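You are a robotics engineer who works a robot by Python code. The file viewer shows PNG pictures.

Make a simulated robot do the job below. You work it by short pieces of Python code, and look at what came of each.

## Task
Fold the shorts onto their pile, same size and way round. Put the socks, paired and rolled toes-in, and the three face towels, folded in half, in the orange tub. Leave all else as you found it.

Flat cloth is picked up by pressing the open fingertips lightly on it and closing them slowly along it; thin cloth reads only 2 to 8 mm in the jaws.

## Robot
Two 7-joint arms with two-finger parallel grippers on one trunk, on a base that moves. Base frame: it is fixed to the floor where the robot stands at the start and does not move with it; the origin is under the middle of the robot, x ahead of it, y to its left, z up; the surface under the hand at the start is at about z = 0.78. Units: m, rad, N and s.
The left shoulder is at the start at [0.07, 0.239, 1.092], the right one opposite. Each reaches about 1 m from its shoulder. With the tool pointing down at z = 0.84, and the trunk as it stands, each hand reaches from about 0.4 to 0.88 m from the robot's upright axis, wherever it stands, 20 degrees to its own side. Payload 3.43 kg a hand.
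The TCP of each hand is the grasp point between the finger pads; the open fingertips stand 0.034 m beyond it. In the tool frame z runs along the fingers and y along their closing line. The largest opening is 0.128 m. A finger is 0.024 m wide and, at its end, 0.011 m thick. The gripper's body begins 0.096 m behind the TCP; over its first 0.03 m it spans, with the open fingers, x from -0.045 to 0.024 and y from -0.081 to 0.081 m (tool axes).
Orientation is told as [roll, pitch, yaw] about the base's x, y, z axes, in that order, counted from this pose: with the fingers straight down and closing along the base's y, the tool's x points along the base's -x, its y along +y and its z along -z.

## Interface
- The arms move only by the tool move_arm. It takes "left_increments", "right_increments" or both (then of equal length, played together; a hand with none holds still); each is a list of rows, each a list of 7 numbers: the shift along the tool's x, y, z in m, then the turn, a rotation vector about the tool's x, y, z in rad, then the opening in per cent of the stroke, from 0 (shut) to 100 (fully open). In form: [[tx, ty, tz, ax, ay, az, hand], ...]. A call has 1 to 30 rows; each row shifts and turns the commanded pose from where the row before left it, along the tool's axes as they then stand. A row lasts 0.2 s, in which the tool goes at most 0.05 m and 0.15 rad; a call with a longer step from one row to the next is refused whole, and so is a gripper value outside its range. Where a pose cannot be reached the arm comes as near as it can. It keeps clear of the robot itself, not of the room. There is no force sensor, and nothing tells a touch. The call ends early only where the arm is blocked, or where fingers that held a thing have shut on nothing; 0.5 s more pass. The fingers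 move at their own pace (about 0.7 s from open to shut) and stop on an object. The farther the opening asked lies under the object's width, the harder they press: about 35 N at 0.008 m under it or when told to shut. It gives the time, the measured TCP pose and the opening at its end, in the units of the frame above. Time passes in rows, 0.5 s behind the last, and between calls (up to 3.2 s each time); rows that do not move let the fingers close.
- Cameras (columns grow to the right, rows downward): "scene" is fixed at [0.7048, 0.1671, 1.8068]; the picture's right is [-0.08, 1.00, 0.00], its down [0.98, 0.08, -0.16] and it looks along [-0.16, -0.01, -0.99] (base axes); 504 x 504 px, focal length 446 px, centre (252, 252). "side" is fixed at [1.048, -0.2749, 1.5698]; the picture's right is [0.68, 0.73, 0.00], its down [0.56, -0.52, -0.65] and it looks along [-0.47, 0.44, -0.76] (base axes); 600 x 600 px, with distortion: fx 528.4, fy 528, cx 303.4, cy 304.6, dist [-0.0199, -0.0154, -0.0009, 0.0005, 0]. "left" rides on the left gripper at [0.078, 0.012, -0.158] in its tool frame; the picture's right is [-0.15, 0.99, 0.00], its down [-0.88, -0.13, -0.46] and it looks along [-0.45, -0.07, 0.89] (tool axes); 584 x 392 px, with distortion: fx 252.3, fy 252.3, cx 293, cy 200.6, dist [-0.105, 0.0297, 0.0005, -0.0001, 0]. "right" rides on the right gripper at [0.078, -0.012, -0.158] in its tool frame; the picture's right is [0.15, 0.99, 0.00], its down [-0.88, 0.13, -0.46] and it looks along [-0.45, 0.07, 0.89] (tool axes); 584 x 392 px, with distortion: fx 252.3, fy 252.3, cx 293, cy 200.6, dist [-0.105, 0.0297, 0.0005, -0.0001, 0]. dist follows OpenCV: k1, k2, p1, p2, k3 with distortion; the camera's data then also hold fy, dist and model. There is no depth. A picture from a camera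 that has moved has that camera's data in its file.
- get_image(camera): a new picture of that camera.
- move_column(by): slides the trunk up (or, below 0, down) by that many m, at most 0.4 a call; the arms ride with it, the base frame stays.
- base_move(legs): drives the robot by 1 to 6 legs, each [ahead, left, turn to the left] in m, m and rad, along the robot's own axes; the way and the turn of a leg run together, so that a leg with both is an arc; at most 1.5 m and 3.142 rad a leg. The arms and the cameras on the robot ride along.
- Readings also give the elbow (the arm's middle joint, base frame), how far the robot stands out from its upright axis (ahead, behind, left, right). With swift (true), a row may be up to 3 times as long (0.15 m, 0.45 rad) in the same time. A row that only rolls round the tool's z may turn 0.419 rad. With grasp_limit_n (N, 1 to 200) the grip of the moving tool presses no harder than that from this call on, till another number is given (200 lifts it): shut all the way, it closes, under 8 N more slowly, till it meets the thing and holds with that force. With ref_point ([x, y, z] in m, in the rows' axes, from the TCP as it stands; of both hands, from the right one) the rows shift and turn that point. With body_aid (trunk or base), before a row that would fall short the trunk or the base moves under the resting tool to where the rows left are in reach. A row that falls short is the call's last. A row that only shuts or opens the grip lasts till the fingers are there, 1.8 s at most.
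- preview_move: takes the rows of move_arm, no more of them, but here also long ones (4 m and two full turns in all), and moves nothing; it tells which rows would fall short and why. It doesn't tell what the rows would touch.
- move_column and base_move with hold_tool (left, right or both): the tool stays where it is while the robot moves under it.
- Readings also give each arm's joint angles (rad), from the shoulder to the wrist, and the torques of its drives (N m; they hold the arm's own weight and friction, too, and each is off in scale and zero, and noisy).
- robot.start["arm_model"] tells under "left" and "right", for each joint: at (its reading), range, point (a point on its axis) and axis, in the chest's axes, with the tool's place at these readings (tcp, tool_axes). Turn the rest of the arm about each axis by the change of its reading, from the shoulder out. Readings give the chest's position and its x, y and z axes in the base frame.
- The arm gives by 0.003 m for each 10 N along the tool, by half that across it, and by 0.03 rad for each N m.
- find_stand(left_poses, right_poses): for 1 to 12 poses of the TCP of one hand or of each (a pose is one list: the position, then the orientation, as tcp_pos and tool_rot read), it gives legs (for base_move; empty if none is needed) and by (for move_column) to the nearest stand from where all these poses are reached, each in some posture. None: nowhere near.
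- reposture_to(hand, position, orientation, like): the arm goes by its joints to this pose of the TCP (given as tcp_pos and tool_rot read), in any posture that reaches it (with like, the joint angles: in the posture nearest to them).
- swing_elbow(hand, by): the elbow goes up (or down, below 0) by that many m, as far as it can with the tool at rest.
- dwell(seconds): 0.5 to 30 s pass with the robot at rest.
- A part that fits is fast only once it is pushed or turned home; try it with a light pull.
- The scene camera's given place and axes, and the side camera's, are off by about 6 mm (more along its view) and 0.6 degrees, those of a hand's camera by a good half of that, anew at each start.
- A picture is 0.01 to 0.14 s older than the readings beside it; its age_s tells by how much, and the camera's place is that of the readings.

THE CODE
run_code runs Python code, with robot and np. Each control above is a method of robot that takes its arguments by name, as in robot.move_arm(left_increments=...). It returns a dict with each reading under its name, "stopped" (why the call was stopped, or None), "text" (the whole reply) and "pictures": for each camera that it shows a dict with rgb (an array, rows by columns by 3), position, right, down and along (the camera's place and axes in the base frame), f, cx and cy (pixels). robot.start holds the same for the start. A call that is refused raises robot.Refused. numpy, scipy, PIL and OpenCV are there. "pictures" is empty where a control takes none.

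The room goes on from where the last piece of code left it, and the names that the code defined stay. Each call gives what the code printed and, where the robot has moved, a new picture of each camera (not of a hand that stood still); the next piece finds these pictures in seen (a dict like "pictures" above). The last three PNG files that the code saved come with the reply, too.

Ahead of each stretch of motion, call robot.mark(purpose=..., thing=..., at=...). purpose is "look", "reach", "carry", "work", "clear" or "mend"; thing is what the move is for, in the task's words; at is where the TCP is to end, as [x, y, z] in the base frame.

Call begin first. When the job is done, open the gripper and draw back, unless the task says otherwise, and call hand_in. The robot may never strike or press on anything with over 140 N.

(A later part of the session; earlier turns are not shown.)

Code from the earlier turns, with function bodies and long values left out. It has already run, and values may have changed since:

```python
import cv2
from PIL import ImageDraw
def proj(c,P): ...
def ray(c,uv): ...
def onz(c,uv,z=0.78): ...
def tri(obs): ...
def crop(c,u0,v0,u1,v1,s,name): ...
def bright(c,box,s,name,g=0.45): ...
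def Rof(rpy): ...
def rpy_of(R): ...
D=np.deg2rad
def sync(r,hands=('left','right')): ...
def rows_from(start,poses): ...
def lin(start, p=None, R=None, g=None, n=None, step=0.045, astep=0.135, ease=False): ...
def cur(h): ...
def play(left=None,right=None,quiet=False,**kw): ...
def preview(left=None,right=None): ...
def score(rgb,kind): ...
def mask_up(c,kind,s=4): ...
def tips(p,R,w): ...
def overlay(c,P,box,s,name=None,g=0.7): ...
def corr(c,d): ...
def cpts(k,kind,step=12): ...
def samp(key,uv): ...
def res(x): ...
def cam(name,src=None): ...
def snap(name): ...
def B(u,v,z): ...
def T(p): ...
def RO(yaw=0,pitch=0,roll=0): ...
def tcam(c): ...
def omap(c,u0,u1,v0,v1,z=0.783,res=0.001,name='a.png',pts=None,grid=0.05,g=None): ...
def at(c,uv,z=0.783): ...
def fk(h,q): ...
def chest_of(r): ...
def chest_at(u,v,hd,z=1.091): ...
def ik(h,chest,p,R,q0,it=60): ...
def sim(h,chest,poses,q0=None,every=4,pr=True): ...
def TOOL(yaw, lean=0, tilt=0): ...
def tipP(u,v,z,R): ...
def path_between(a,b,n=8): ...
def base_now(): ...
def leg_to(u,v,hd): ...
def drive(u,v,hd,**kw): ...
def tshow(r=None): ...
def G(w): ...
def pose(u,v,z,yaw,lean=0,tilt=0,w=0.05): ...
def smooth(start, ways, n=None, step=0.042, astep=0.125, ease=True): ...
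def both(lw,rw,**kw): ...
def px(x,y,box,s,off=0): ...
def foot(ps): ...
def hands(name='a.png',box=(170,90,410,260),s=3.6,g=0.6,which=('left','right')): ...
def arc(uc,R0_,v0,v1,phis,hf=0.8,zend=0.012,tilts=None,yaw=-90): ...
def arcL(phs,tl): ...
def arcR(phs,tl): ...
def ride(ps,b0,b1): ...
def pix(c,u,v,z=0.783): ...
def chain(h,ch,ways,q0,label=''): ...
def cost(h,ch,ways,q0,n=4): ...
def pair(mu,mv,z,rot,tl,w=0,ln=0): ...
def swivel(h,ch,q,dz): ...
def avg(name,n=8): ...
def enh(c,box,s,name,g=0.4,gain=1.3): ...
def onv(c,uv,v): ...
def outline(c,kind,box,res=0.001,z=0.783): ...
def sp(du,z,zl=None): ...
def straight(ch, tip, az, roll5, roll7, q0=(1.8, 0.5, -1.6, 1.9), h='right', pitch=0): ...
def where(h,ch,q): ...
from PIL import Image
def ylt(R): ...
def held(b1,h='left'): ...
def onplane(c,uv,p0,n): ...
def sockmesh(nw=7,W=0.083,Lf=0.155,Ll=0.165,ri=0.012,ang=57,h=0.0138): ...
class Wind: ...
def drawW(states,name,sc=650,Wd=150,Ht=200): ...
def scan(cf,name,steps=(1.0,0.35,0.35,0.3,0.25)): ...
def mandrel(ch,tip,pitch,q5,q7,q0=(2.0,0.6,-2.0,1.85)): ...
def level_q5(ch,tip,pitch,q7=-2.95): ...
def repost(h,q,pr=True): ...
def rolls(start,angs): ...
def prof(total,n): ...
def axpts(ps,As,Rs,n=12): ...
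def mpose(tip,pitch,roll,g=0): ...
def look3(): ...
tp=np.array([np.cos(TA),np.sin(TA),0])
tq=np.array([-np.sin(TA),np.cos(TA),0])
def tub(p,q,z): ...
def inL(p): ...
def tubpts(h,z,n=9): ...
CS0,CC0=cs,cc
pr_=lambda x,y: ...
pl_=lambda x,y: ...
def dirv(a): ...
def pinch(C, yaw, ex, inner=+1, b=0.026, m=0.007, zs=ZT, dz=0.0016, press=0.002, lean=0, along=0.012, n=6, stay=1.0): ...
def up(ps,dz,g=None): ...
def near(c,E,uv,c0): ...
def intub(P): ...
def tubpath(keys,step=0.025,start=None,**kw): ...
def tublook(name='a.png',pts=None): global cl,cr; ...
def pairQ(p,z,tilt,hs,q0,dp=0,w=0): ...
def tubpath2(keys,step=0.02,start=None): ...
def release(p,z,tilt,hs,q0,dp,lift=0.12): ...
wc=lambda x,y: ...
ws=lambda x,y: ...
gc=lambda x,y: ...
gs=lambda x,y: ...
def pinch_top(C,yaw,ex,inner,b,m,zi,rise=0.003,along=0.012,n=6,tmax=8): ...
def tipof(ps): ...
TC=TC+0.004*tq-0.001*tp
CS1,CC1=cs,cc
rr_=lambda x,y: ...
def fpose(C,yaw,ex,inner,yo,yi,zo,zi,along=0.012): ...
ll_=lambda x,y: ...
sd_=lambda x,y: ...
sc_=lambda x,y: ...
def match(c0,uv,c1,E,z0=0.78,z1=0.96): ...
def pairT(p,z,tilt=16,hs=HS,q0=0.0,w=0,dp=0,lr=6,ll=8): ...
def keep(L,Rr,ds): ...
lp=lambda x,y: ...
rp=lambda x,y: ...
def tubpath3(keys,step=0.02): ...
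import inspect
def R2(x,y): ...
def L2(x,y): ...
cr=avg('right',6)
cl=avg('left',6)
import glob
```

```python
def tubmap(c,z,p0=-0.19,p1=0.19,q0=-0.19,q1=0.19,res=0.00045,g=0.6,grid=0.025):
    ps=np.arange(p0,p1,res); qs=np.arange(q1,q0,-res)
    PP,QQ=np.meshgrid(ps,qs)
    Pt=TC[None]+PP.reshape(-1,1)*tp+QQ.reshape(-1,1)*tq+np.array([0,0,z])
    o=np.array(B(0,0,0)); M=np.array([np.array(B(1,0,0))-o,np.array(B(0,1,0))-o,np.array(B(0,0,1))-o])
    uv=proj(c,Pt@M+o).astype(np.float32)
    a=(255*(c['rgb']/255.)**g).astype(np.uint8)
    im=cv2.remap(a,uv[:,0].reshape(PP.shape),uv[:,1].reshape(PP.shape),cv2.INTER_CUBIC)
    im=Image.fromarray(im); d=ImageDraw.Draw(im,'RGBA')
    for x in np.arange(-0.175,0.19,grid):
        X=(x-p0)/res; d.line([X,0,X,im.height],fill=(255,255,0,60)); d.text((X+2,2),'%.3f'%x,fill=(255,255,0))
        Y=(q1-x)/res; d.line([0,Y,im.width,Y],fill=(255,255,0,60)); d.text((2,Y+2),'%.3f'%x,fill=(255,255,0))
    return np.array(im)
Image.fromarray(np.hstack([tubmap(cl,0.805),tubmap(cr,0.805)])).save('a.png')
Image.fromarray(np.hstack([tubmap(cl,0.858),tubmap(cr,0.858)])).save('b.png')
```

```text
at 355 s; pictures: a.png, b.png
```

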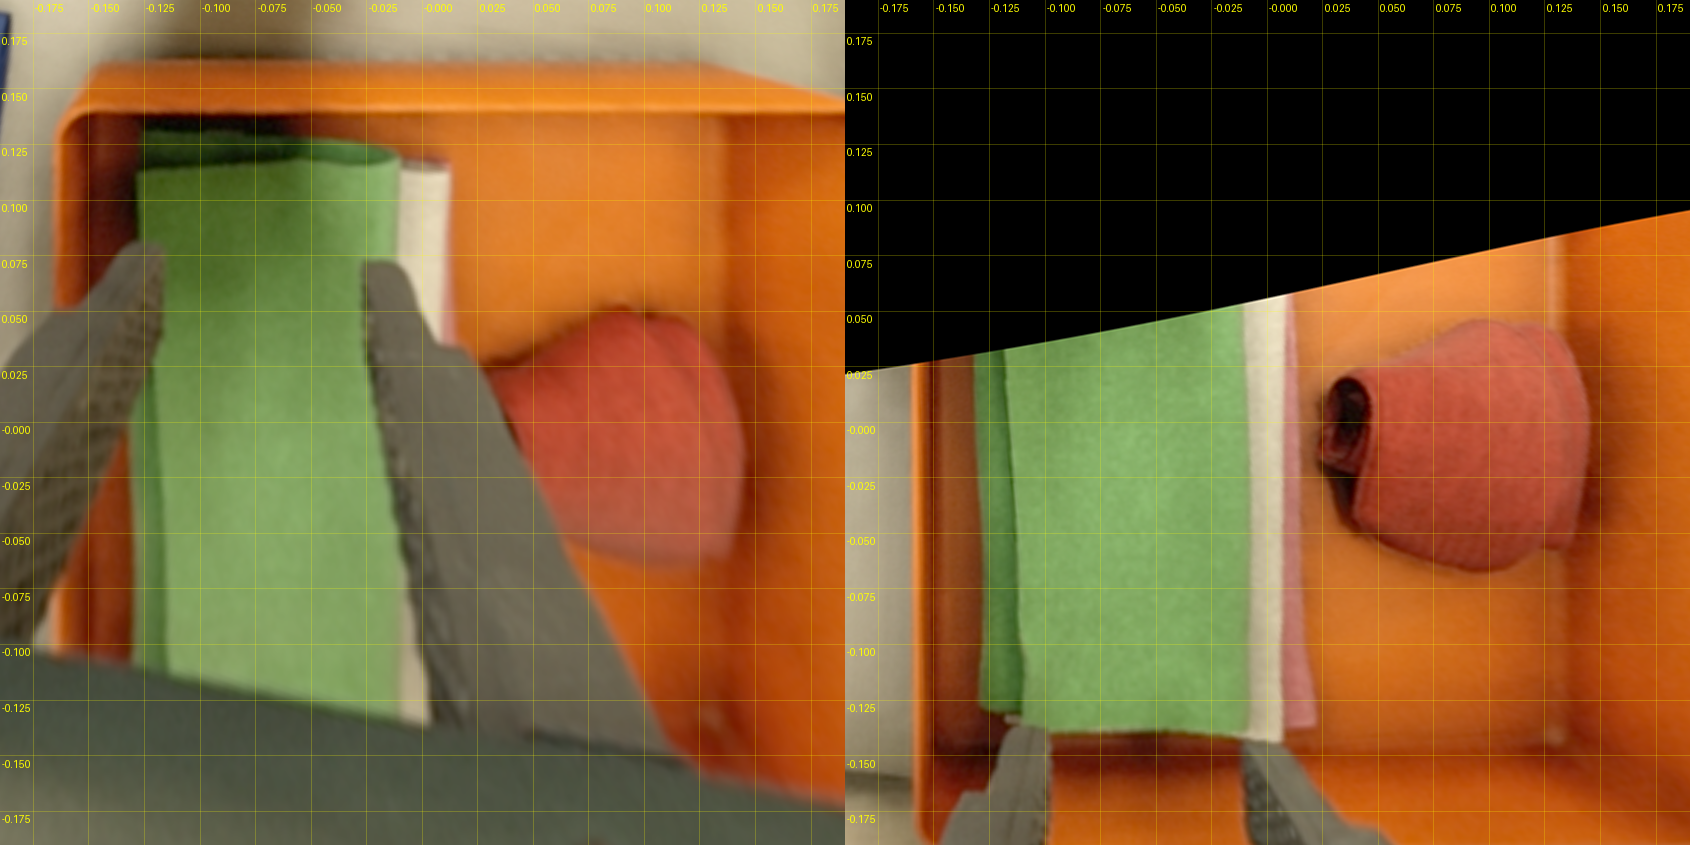

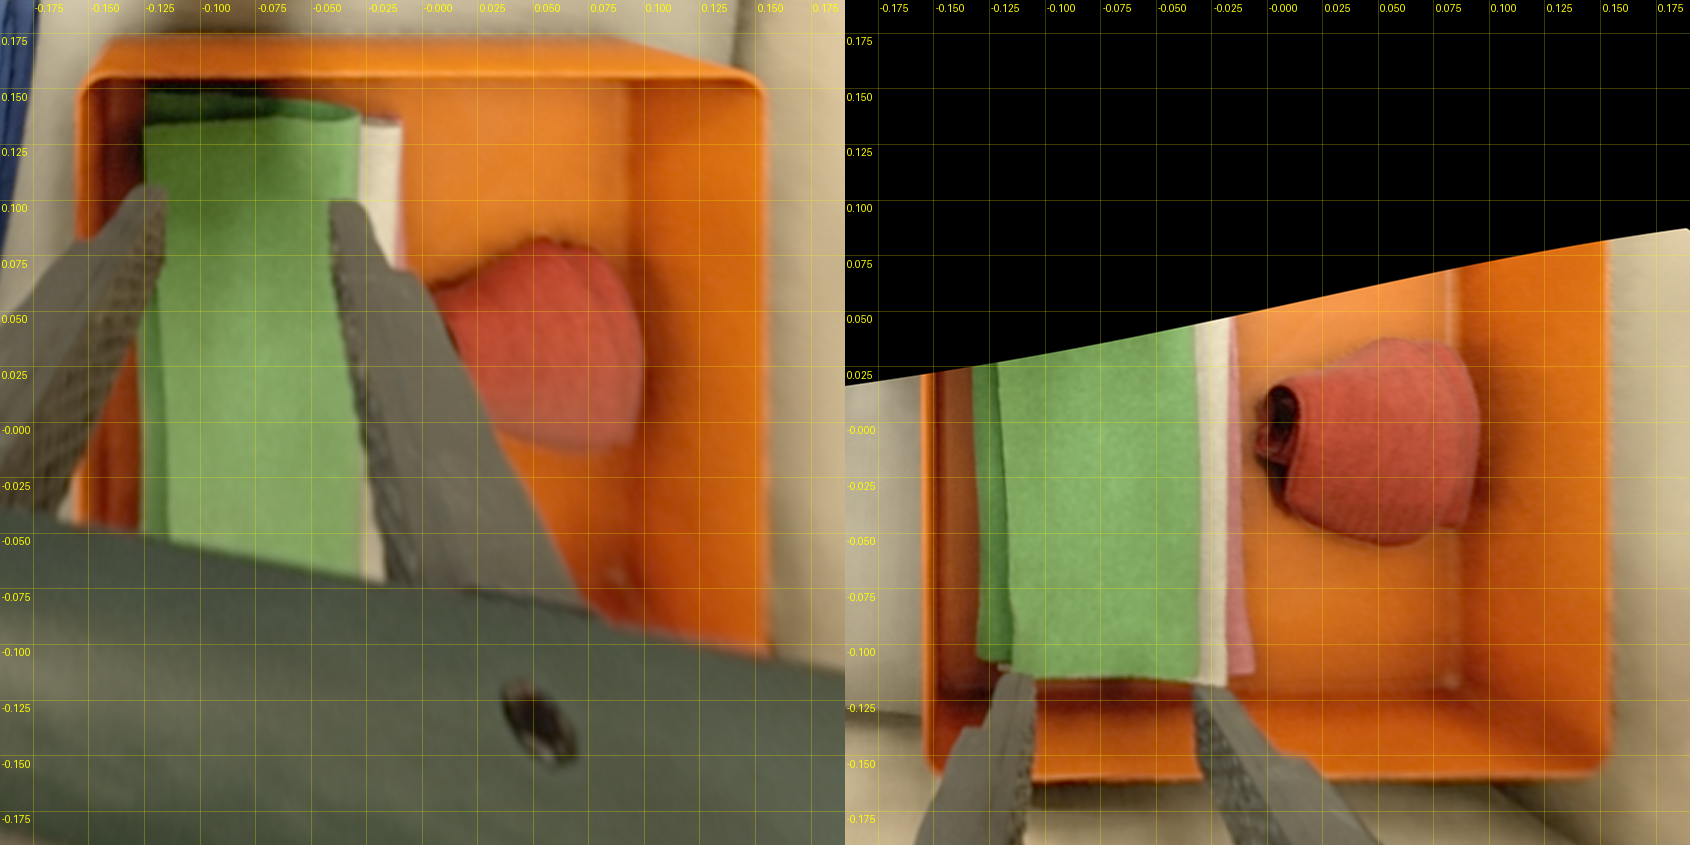

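```python
print({k:(type(v).__name__) for k,v in cr.items()})
def movecam(c,now,then):
    p1,R1_,_=now; p0,R0_,_=then; Q=R0_@R1_.T; d=dict(c)
    d['position']=p0+Q@(np.array(c['position'])-p1)
    for k in ('right','down','along'): d[k]=Q@np.array(c[k])
    return d
thenL,thenR=pairQ(-0.114,0.822,7,0.111,-0.005,0)
cr0=movecam(cr,cur('right'),thenR); cl0_=movecam(cl,cur('left'),thenL)
print(intub(T(cr0['position'])),intub(T(cl0_['position'])), at(cr0,R2(1740,630),0.803), intub(at(cr0,R2(1740,630),0.803)))
for nm,a,b in [('green crease R',(cr0,R2(1742,631)),(cr,R2(1580,512))),('white crease R',(cr0,R2(1777,638)),(cr,R2(1610,522))),('pink crease R',(cr0,(406,200)),(cr,R2(1647,512))),('green lower R',(cr0,R2(1380,558)),(cr,R2(1311,468))),('floor corner R',(cr0,(491,212)),(cr,(417,171))),('green crease L',(cl0_,L2(882,360)),(cl,L2(689,322))),('white crease L',(cl0_,(413,139)),(cl,L2(738,326)))]:
    P,e=tri([a,b]); print(nm,intub(T(P)),e,'| z=.80:',intub(at(*a,0.80)),intub(at(*b,0.80)))
```

```text
{'position': 'ndarray', 'right': 'ndarray', 'down': 'ndarray', 'along': 'ndarray', 'f': 'float', 'cx': 'float', 'cy': 'float', 'fy': 'float', 'dist': 'ndarray', 'model': 'str', 'age_s': 'float', 'rgb': 'ndarray'}
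[-0.1508 -0.0212  1.0028] [-0.1259  0.2077  1.0006] [[ 0.8939 -0.8652  0.803 ]] [-0.0169 -0.1473  0.803 ]
green crease R [-0.0076 -0.1485  0.7942] [0.0053, 0.0053] | z=.80: [-0.014  -0.1495  0.8   ] [-0.0074 -0.1412  0.8   ]
white crease R [ 0.0132 -0.1563  0.7851] [0.0049, 0.0049] | z=.80: [ 1.000e-04 -1.513e-01  8.000e-01] [ 0.0083 -0.145   0.8   ]
pink crease R [ 0.0388 -0.1565  0.7701] [0.0052, 0.0052] | z=.80: [ 0.0128 -0.1435  0.8   ] [ 0.0251 -0.1383  0.8   ]
green lower R [-0.1326 -0.1334  0.7969] [0.0045, 0.0045] | z=.80: [-0.1371 -0.1334  0.8   ] [-0.1284 -0.1305  0.8   ]
floor corner R [ 0.1426 -0.1468  0.7962] [0.0063, 0.0063] | z=.80: [ 0.136  -0.1506  0.8   ] [ 0.1407 -0.1389  0.8   ]
green crease L [-0.0019  0.1065  0.7771] [0.0024, 0.0024] | z=.80: [-0.0152  0.1147  0.8   ] [-0.0087  0.1172  0.8   ]
white crease L [0.0229 0.098  0.773 ] [0.0033, 0.0033] | z=.80: [0.0044 0.1082 0.8   ] [0.0131 0.1115 0.8   ]
at 355 s; pictures: none, as the robot has not moved
```

```python
def pr_(p,q,z,tilt,w): return pose(*tub(p,q,z),-83.5,5,tilt,w)
a1=pr_(-0.080,-0.100,0.85,6,0.0); a2=pr_(-0.080,-0.102,0.818,4,0.0); a3=pr_(-0.083,-0.102,0.8075,3,0.0); a4=pr_(-0.104,-0.102,0.806,2,0.0)
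Rr=smooth(cur('right'),[a1,a2],step=0.022)+lin(a2,*a3,n=2)+lin(a3,*a4,n=4)
pr=preview(None,Rr); print(len(Rr),pr['text'][:200])
if 'every row' in pr['text']:
    robot.mark(purpose='mend',thing='green face towel',at=list(map(float,Rr[-1][0])))
    r=play(None,Rr)
    cr=avg('right',4); cl=avg('left',4)
    Image.fromarray(np.hstack([tubmap(cl,0.805),tubmap(cr,0.805)])).save('a.png')
```

```text
every row is in reach
12 every row is in reach
t 358.2 stopped None base [  0.26   -0.176 -30.164] chest z 1.0921
  left tip [ 0.7914 -0.6013  0.9289] ylt [-83.4   8.2  10.6] w 0.051 err mm [-0.9 -0.5 -0.1] q [ 1.93  0.01 -1.84  1.33  1.75 -1.34  0.37] elb [ 0.77 -0.23  1.23] tq [25.41, 3.97, 8.85, -3.93]
  right tip [ 0.8026 -0.8296  0.807 ] ylt [-83.7   4.9   2.5] w 0.0 err mm [0.1 0.3 1. ] q [ 1.55  0.49 -1.56  0.99 -1.67  1.5  -1.71] elb [ 0.45 -0.76  1.08] tq [26.76, 1.7, 4.68, 0.36]
at 358 s; pictures: scene, right, side, a.png
```

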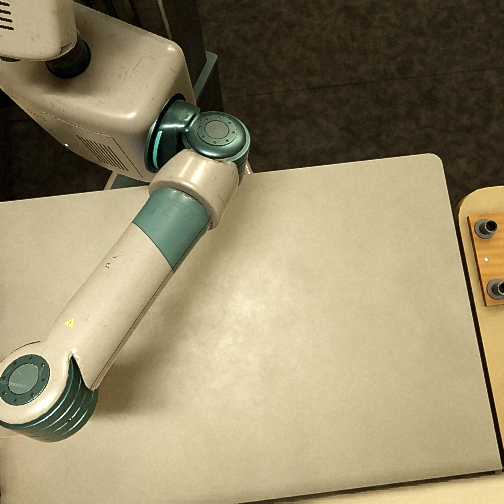

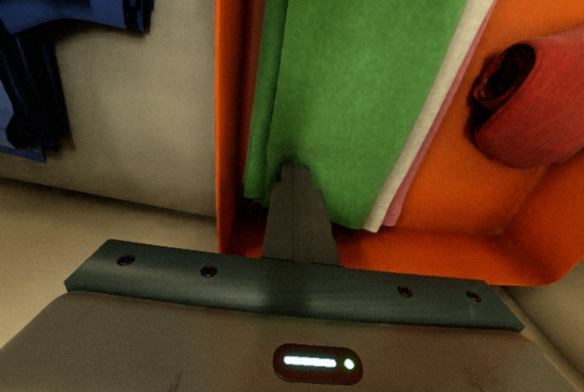

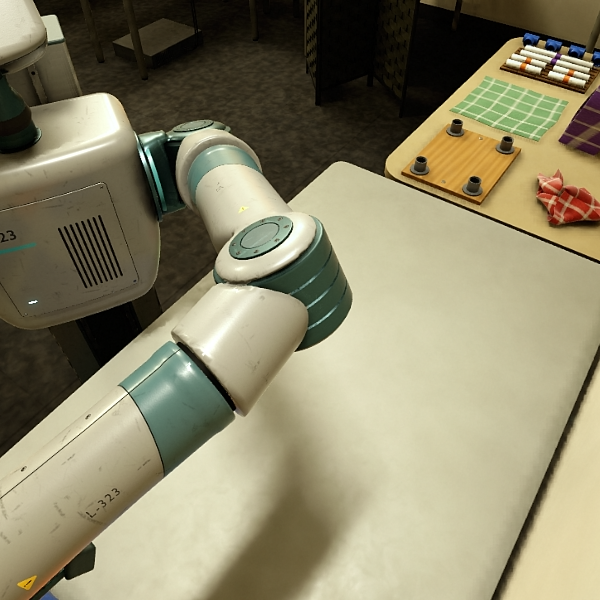

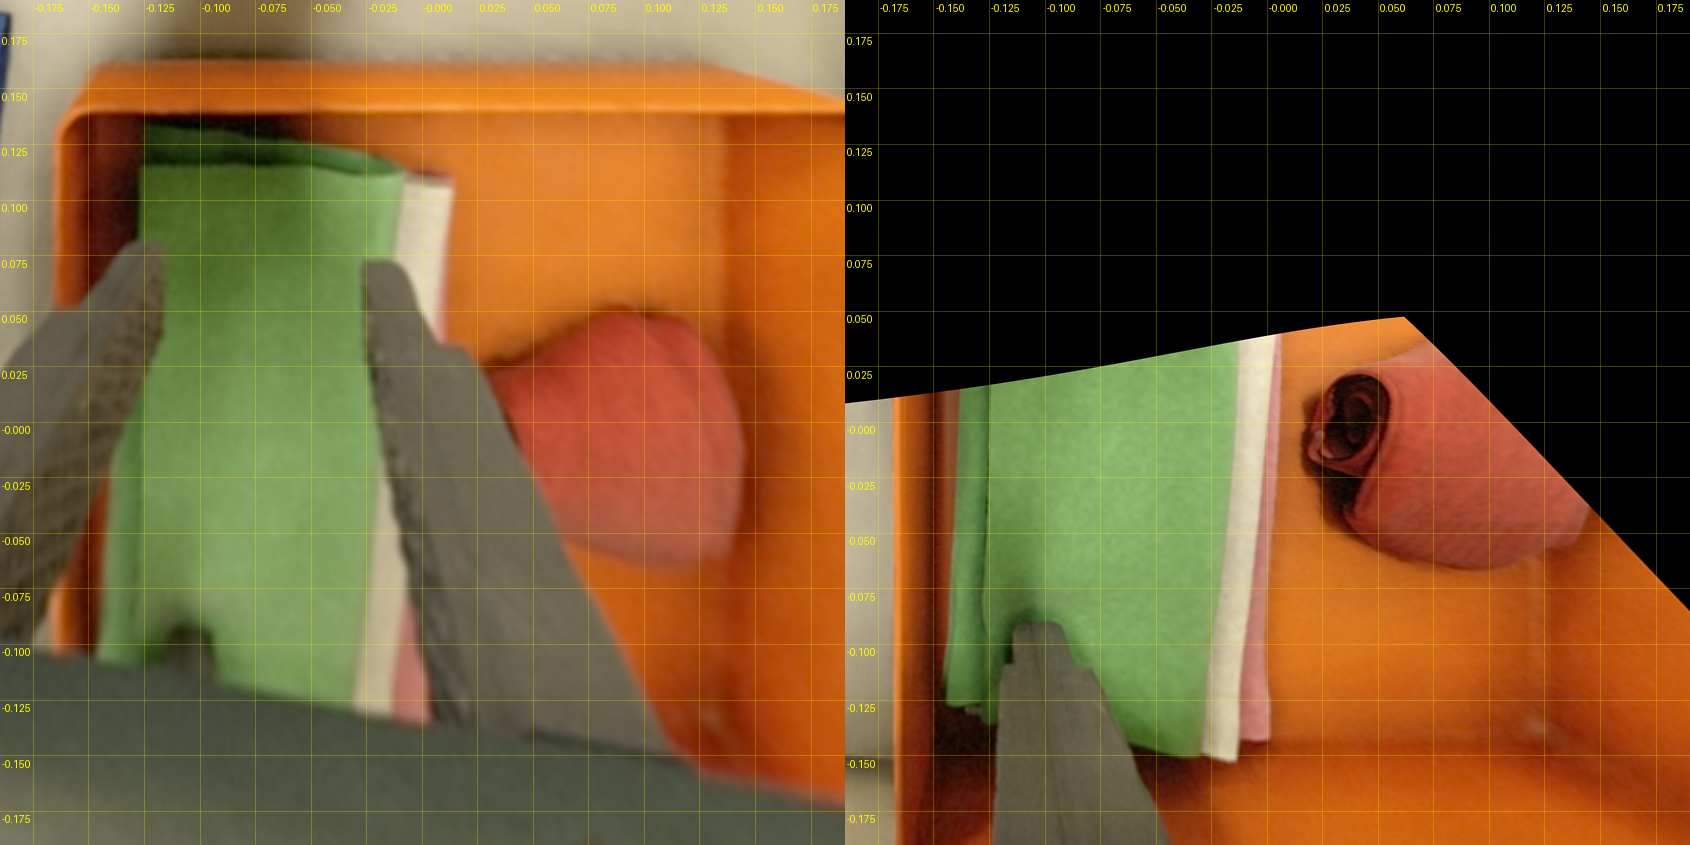

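```python
cr=avg('right',10)
a=overlay(cr,None,(225,0,345,240),4.2,g=0.5); b=overlay(cr,None,(230,130,420,250),6,g=0.45)
a.save('a.png'); b.save('b.png')
```

```text
at 358 s; pictures: a.png, b.png
```

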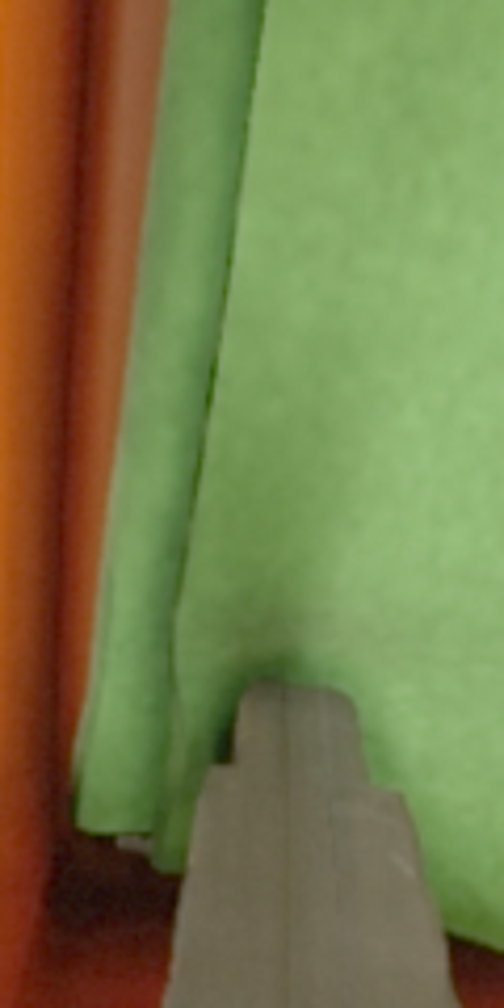

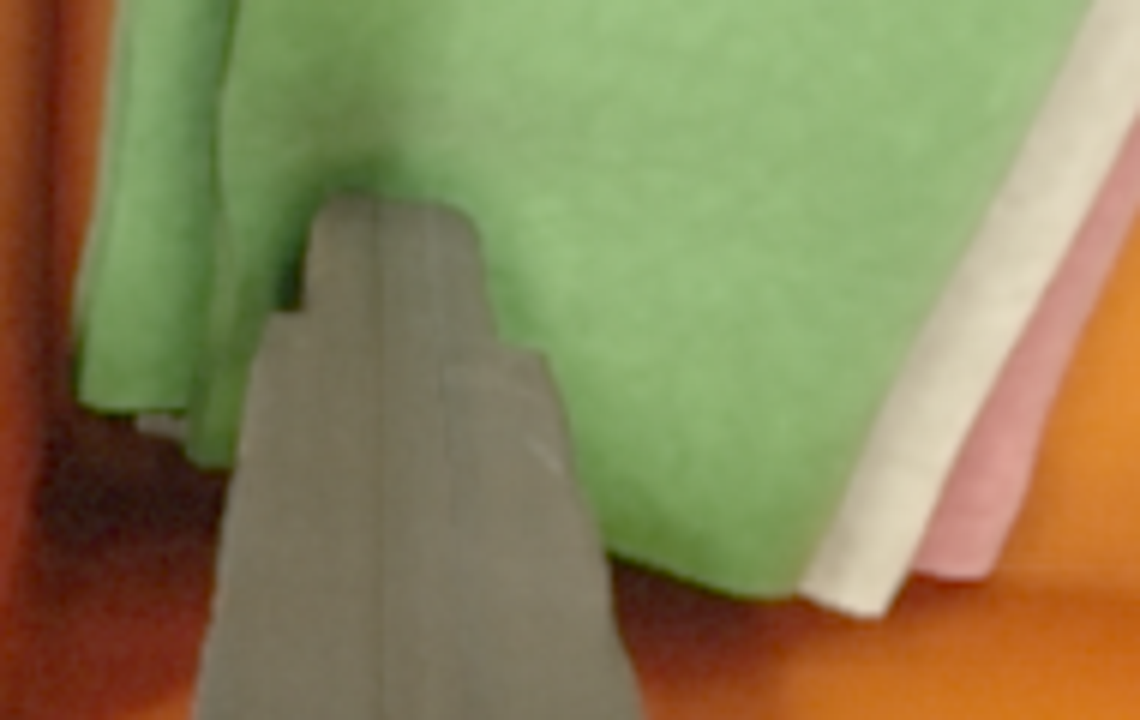

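```python
b1=pr_(-0.104,-0.102,0.835,2,0.0); b2=pr_(-0.106,-0.095,0.90,6,0.035); b3=pr_(-0.135,-0.05,0.98,12,0.09); b4=pr_(-0.175,-0.005,1.02,15,0.128)
Rr=lin(cur('right'),*b1,n=2)+smooth(b1,[b2,b3,b4],n=9)
l1=pose(*tub(-0.11,0.165,0.97),-83.5,8,12,0.085); l2=pose(*tub(-0.175,0.235,1.02),-83.5,8,15,0.128)
L=smooth(cur('left'),[l1,l2],n=len(Rr))
pr=preview(L,Rr); print(len(L),len(Rr),pr['text'][:400]); print(G(0.128))
if 'every row' in pr['text']:
    robot.mark(purpose='clear',thing='green face towel',at=list(map(float,Rr[-1][0])))
    r=play(L,Rr)
    cr=avg('right',6); cl=avg('left',6)
    Image.fromarray(np.hstack([tubmap(cl,0.81),tubmap(cr,0.81)])).save('a.png')
```

```text
every row is in reach
11 11 every row is in reach
100.0
t 361.0 stopped None base [  0.26   -0.176 -30.164] chest z 1.0912
  left tip [ 0.6938 -0.5036  1.0197] ylt [-83.8   7.8  15. ] w 0.1258 err mm [ 0.4 -0.5 -0.3] q [ 2.17  0.12 -1.75  1.78  1.85 -1.42  0.68] elb [ 0.75 -0.17  1.33] tq [20.92, 3.74, 8.37, -5.35]
  right tip [ 0.7201 -0.7422  1.0192] ylt [-83.6   4.9  14.8] w 0.1281 err mm [-0.5 -0.5 -0.7] q [ 1.81  0.76 -1.42  1.62 -1.52  1.64 -1.34] elb [ 0.34 -0.81  1.18] tq [23.59, -1.93, 7.39, -1.64]
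at 361 s; pictures: scene, right, left, side, a.png
```

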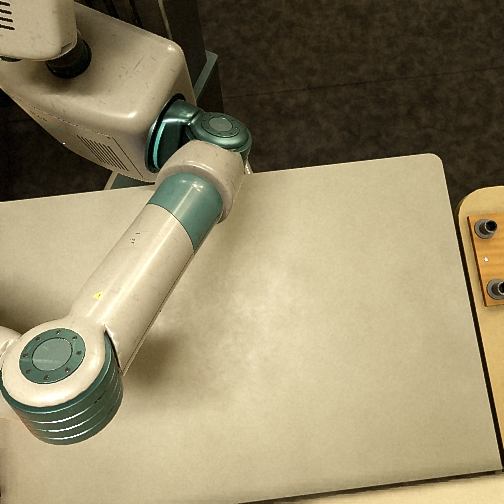

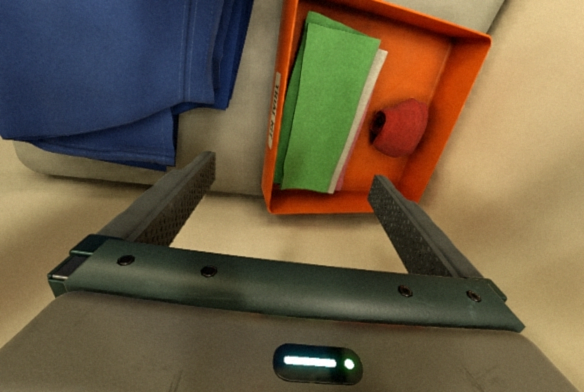

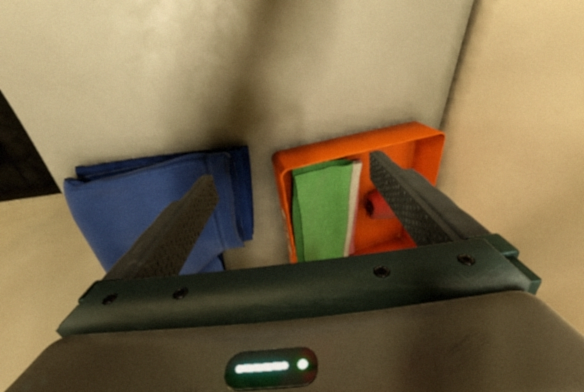

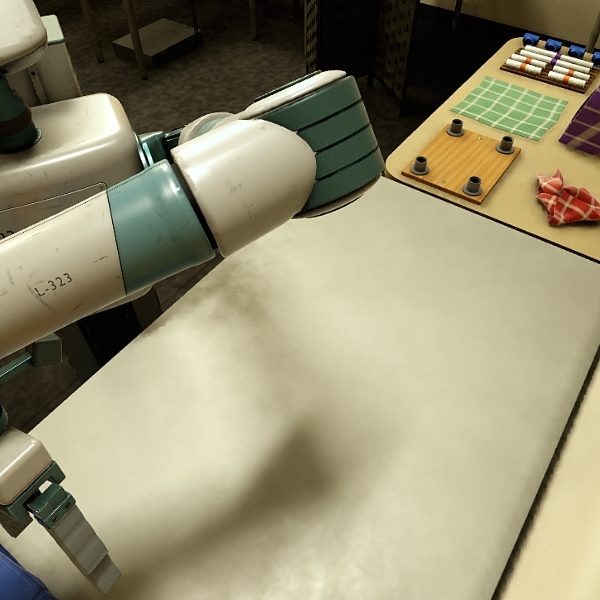

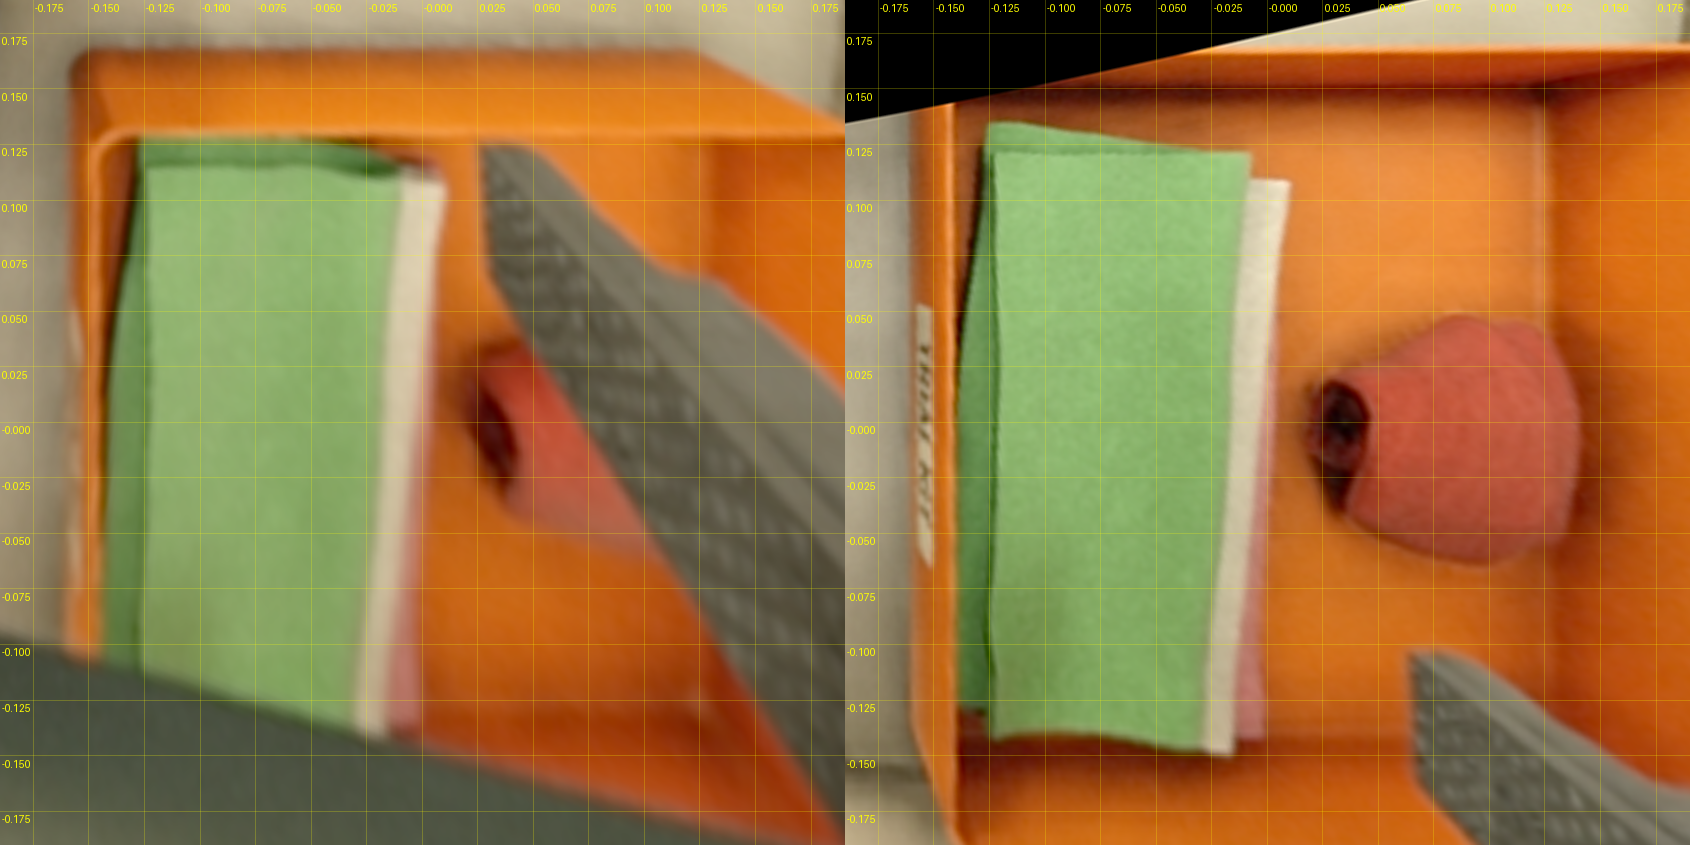

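```python
cr=avg('right',24); cl=avg('left',24)
print(intub(T(cr['position'])),intub(T(cl['position'])))
a=overlay(cr,None,(275,0,345,110),8.5,g=0.45); b=overlay(cr,None,(265,100,345,210),8.5,g=0.45); c_=overlay(cl,None,(275,150,325,260),8.5,g=0.45)
Image.fromarray(np.hstack([a,b,c_])).save('a.png')
```

```text
[-0.2373  0.0874  1.195 ] [-0.2113  0.3353  1.1956]
at 361 s; pictures: a.png
```

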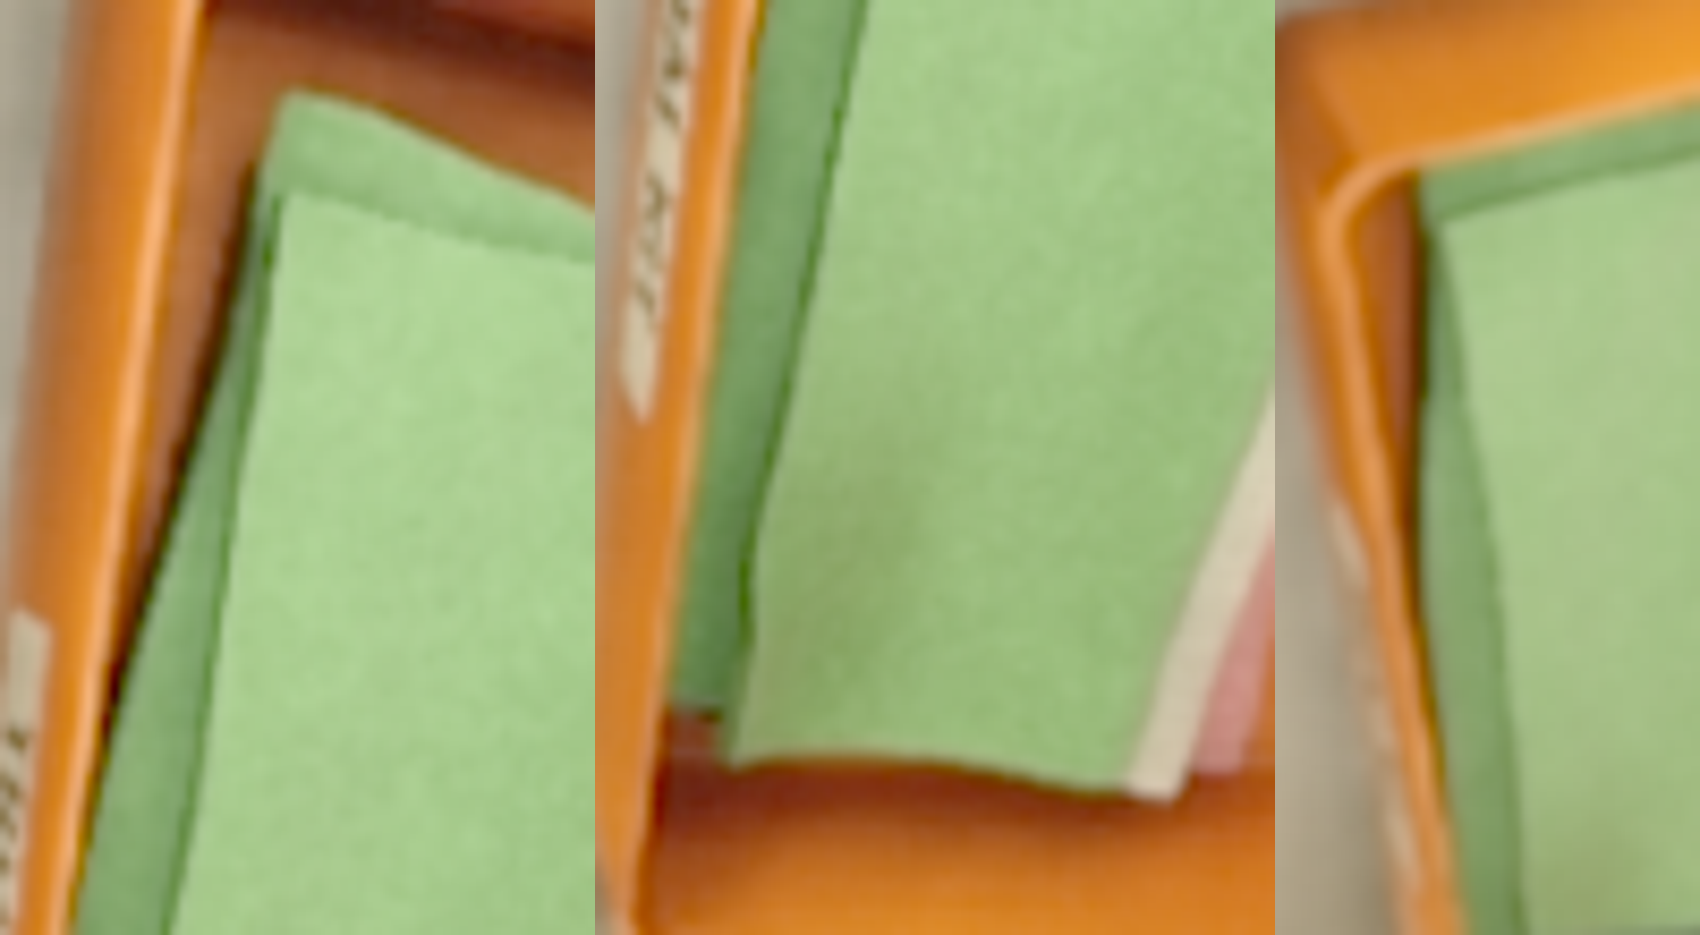

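```python
def fp(pin,q,zin,t,w,yaw=-83.5,lean=3):
    # pose from the far finger's inner bottom edge
    d=D(yaw+83.5); h=w/2*np.cos(D(t))
    return pose(*tub(pin-h*np.cos(d),q-h*np.sin(d),zin-w/2*np.sin(D(t))),yaw,lean,t,w)
m1=pose(*tub(-0.135,-0.06,0.95),-83.5,4,5,0.06); m2=fp(-0.101,-0.103,0.865,-5,0.004); m3=fp(-0.100,-0.105,0.825,-8,0.0); m4=fp(-0.099,-0.105,0.8095,-8,0.0); m5=fp(-0.072,-0.105,0.8095,-8,0.0,yaw=-77.5)
Rr=smooth(cur('right'),[m1,m2,m3],step=0.028)+lin(m3,*m4,n=2)+lin(m4,*m5,n=4)
m6=fp(-0.072,-0.105,0.8095,-8,0.034,yaw=-77.5); m7=fp(-0.108,-0.095,0.828,0,0.0,yaw=-84)
pr=preview(None,Rr+lin(m5,*m6,n=3)+lin(m6,*m7,n=4)); print(len(Rr),pr['text'][:600])
print([ (j['range']) for j in robot.start['arm_model']['right']['joints']] if 'joints' in robot.start['arm_model']['right'] else robot.start['arm_model']['right'].keys())
```

```text
right hand would fall short: row 15, 16 (row 15: the arm is stretched; short by 0.007 m and 0.017 rad; another posture of the arm reaches the last pose; with body_aid the robot looks for a place from which the rows are in reach)
16 right hand would fall short: row 15, 16 (row 15: the arm is stretched; short by 0.007 m and 0.017 rad; another posture of the arm reaches the last pose; with body_aid the robot looks for a place from which the rows are in reach)
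dict_keys(['at', 'range', 'point', 'axis', 'slides', 'tcp', 'tool_axes'])
at 361 s; pictures: scene, side
```

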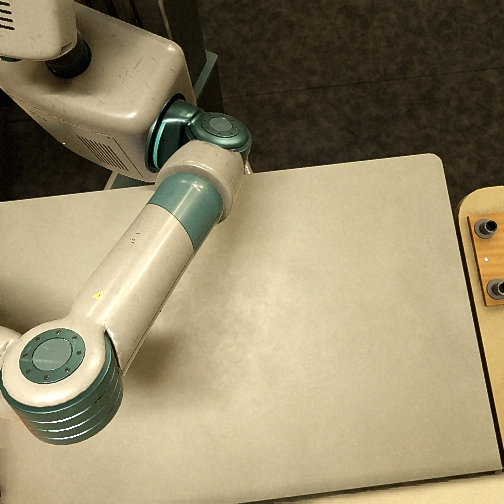

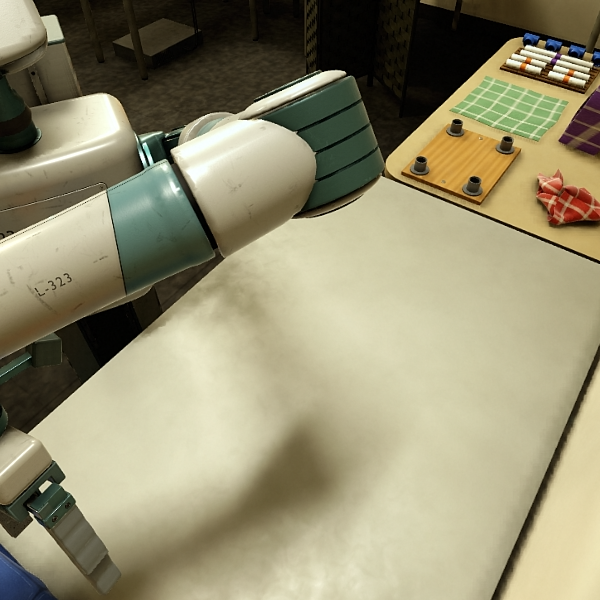

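```python
def plan(t,lean,yaw2=-77.5,pe=-0.072,z=0.8095):
    m1=pose(*tub(-0.135,-0.06,0.95),-83.5,4,6,0.06); m2=fp(-0.101,-0.103,0.865,t+3,0.004,lean=lean); m3=fp(-0.100,-0.105,0.825,t,0.0,lean=lean); m4=fp(-0.099,-0.105,z,t,0.0,lean=lean); m5=fp(pe,-0.105,z,t,0.0,yaw=yaw2,lean=lean)
    A=smooth(cur('right'),[m1,m2,m3],step=0.028)+lin(m3,*m4,n=2)+lin(m4,*m5,n=4)
    m6=fp(pe,-0.105,z,t,0.034,yaw=yaw2,lean=lean); m7=fp(-0.108,-0.095,0.828,0,0.0,yaw=-84,lean=lean)
    return A,lin(m5,*m6,n=3)+lin(m6,*m5,n=3)+lin(m5,*m7,n=4)
for t,lean,y2 in [(-6,3,-77.5),(-5,3,-77.5),(-4,3,-77.5),(-6,5,-77.5),(-6,3,-81),(-3,3,-77.5)]:
    A,Bq=plan(t,lean,y2); pr=preview(None,A+Bq); print(t,lean,y2,pr['text'][:140])
print(robot.start['arm_model']['right']['range'])
```

```text
every row is in reach
-6 3 -77.5 every row is in reach
every row is in reach
-5 3 -77.5 every row is in reach
every row is in reach
-4 3 -77.5 every row is in reach
every row is in reach
-6 5 -77.5 every row is in reach
right hand would fall short: row 16 (row 16: the arm is stretched; short by 0.005 m and 0.0 rad; another posture of the arm reaches the last pose; with body_aid the robot looks for a place from which the rows are in reach)
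-6 3 -81 right hand would fall short: row 16 (row 16: the arm is stretched; short by 0.005 m and 0.0 rad; another posture of the arm reaches the last
every row is in reach
-3 3 -77.5 every row is in reach
[[-1.15192, 2.96706], [-0.40143, 2.56563], [-2.56563, 2.56563], [0.03491, 2.51327], [-2.86234, 2.86234], [-2.00713, 2.00713], [-3.00197, 3.00197]]
at 361 s; pictures: scene, side
```

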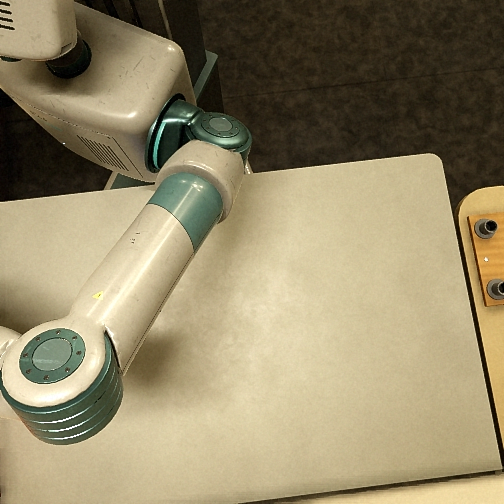

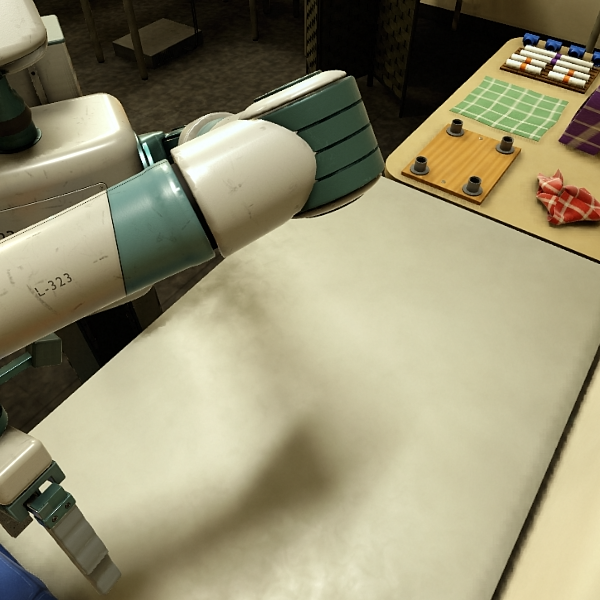

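```python
A,Bq=plan(-5,3.5,-77.5,pe=-0.073,z=0.810)
pr=preview(None,A)
if 'every row' in pr['text']:
    robot.mark(purpose='mend',thing='green face towel',at=list(map(float,A[-1][0])))
    r=play(None,A)
    cr=avg('right',8); cl=avg('left',8)
    Image.fromarray(np.hstack([tubmap(cl,0.815),tubmap(cr,0.815)])).save('a.png')
    overlay(cr,None,(200,60,420,260),5,g=0.5).save('b.png')
```

```text
every row is in reach
t 364.9 stopped None base [  0.26   -0.176 -30.164] chest z 1.0912
  left tip [ 0.694  -0.5032  1.0198] ylt [-83.8   7.8  15. ] w 0.1258 err mm [ 0.6 -0.  -0.2] q [ 2.17  0.12 -1.75  1.78  1.85 -1.42  0.68] elb [ 0.75 -0.17  1.33] tq [20.75, 4.13, 8.47, -5.21]
  right tip [ 0.8356 -0.8301  0.8099] ylt [-77.6   3.5  -5.1] w 0.0328 err mm [ 2.3 -0.6 -0.1] q [ 1.56  0.18 -1.6   0.39 -1.65  1.6  -2.1 ] elb [ 0.54 -0.67  1.09] tq [30.41, 1.17, 1.19, -1.39]
at 366 s; pictures: scene, right, side, a.png, b.png
```

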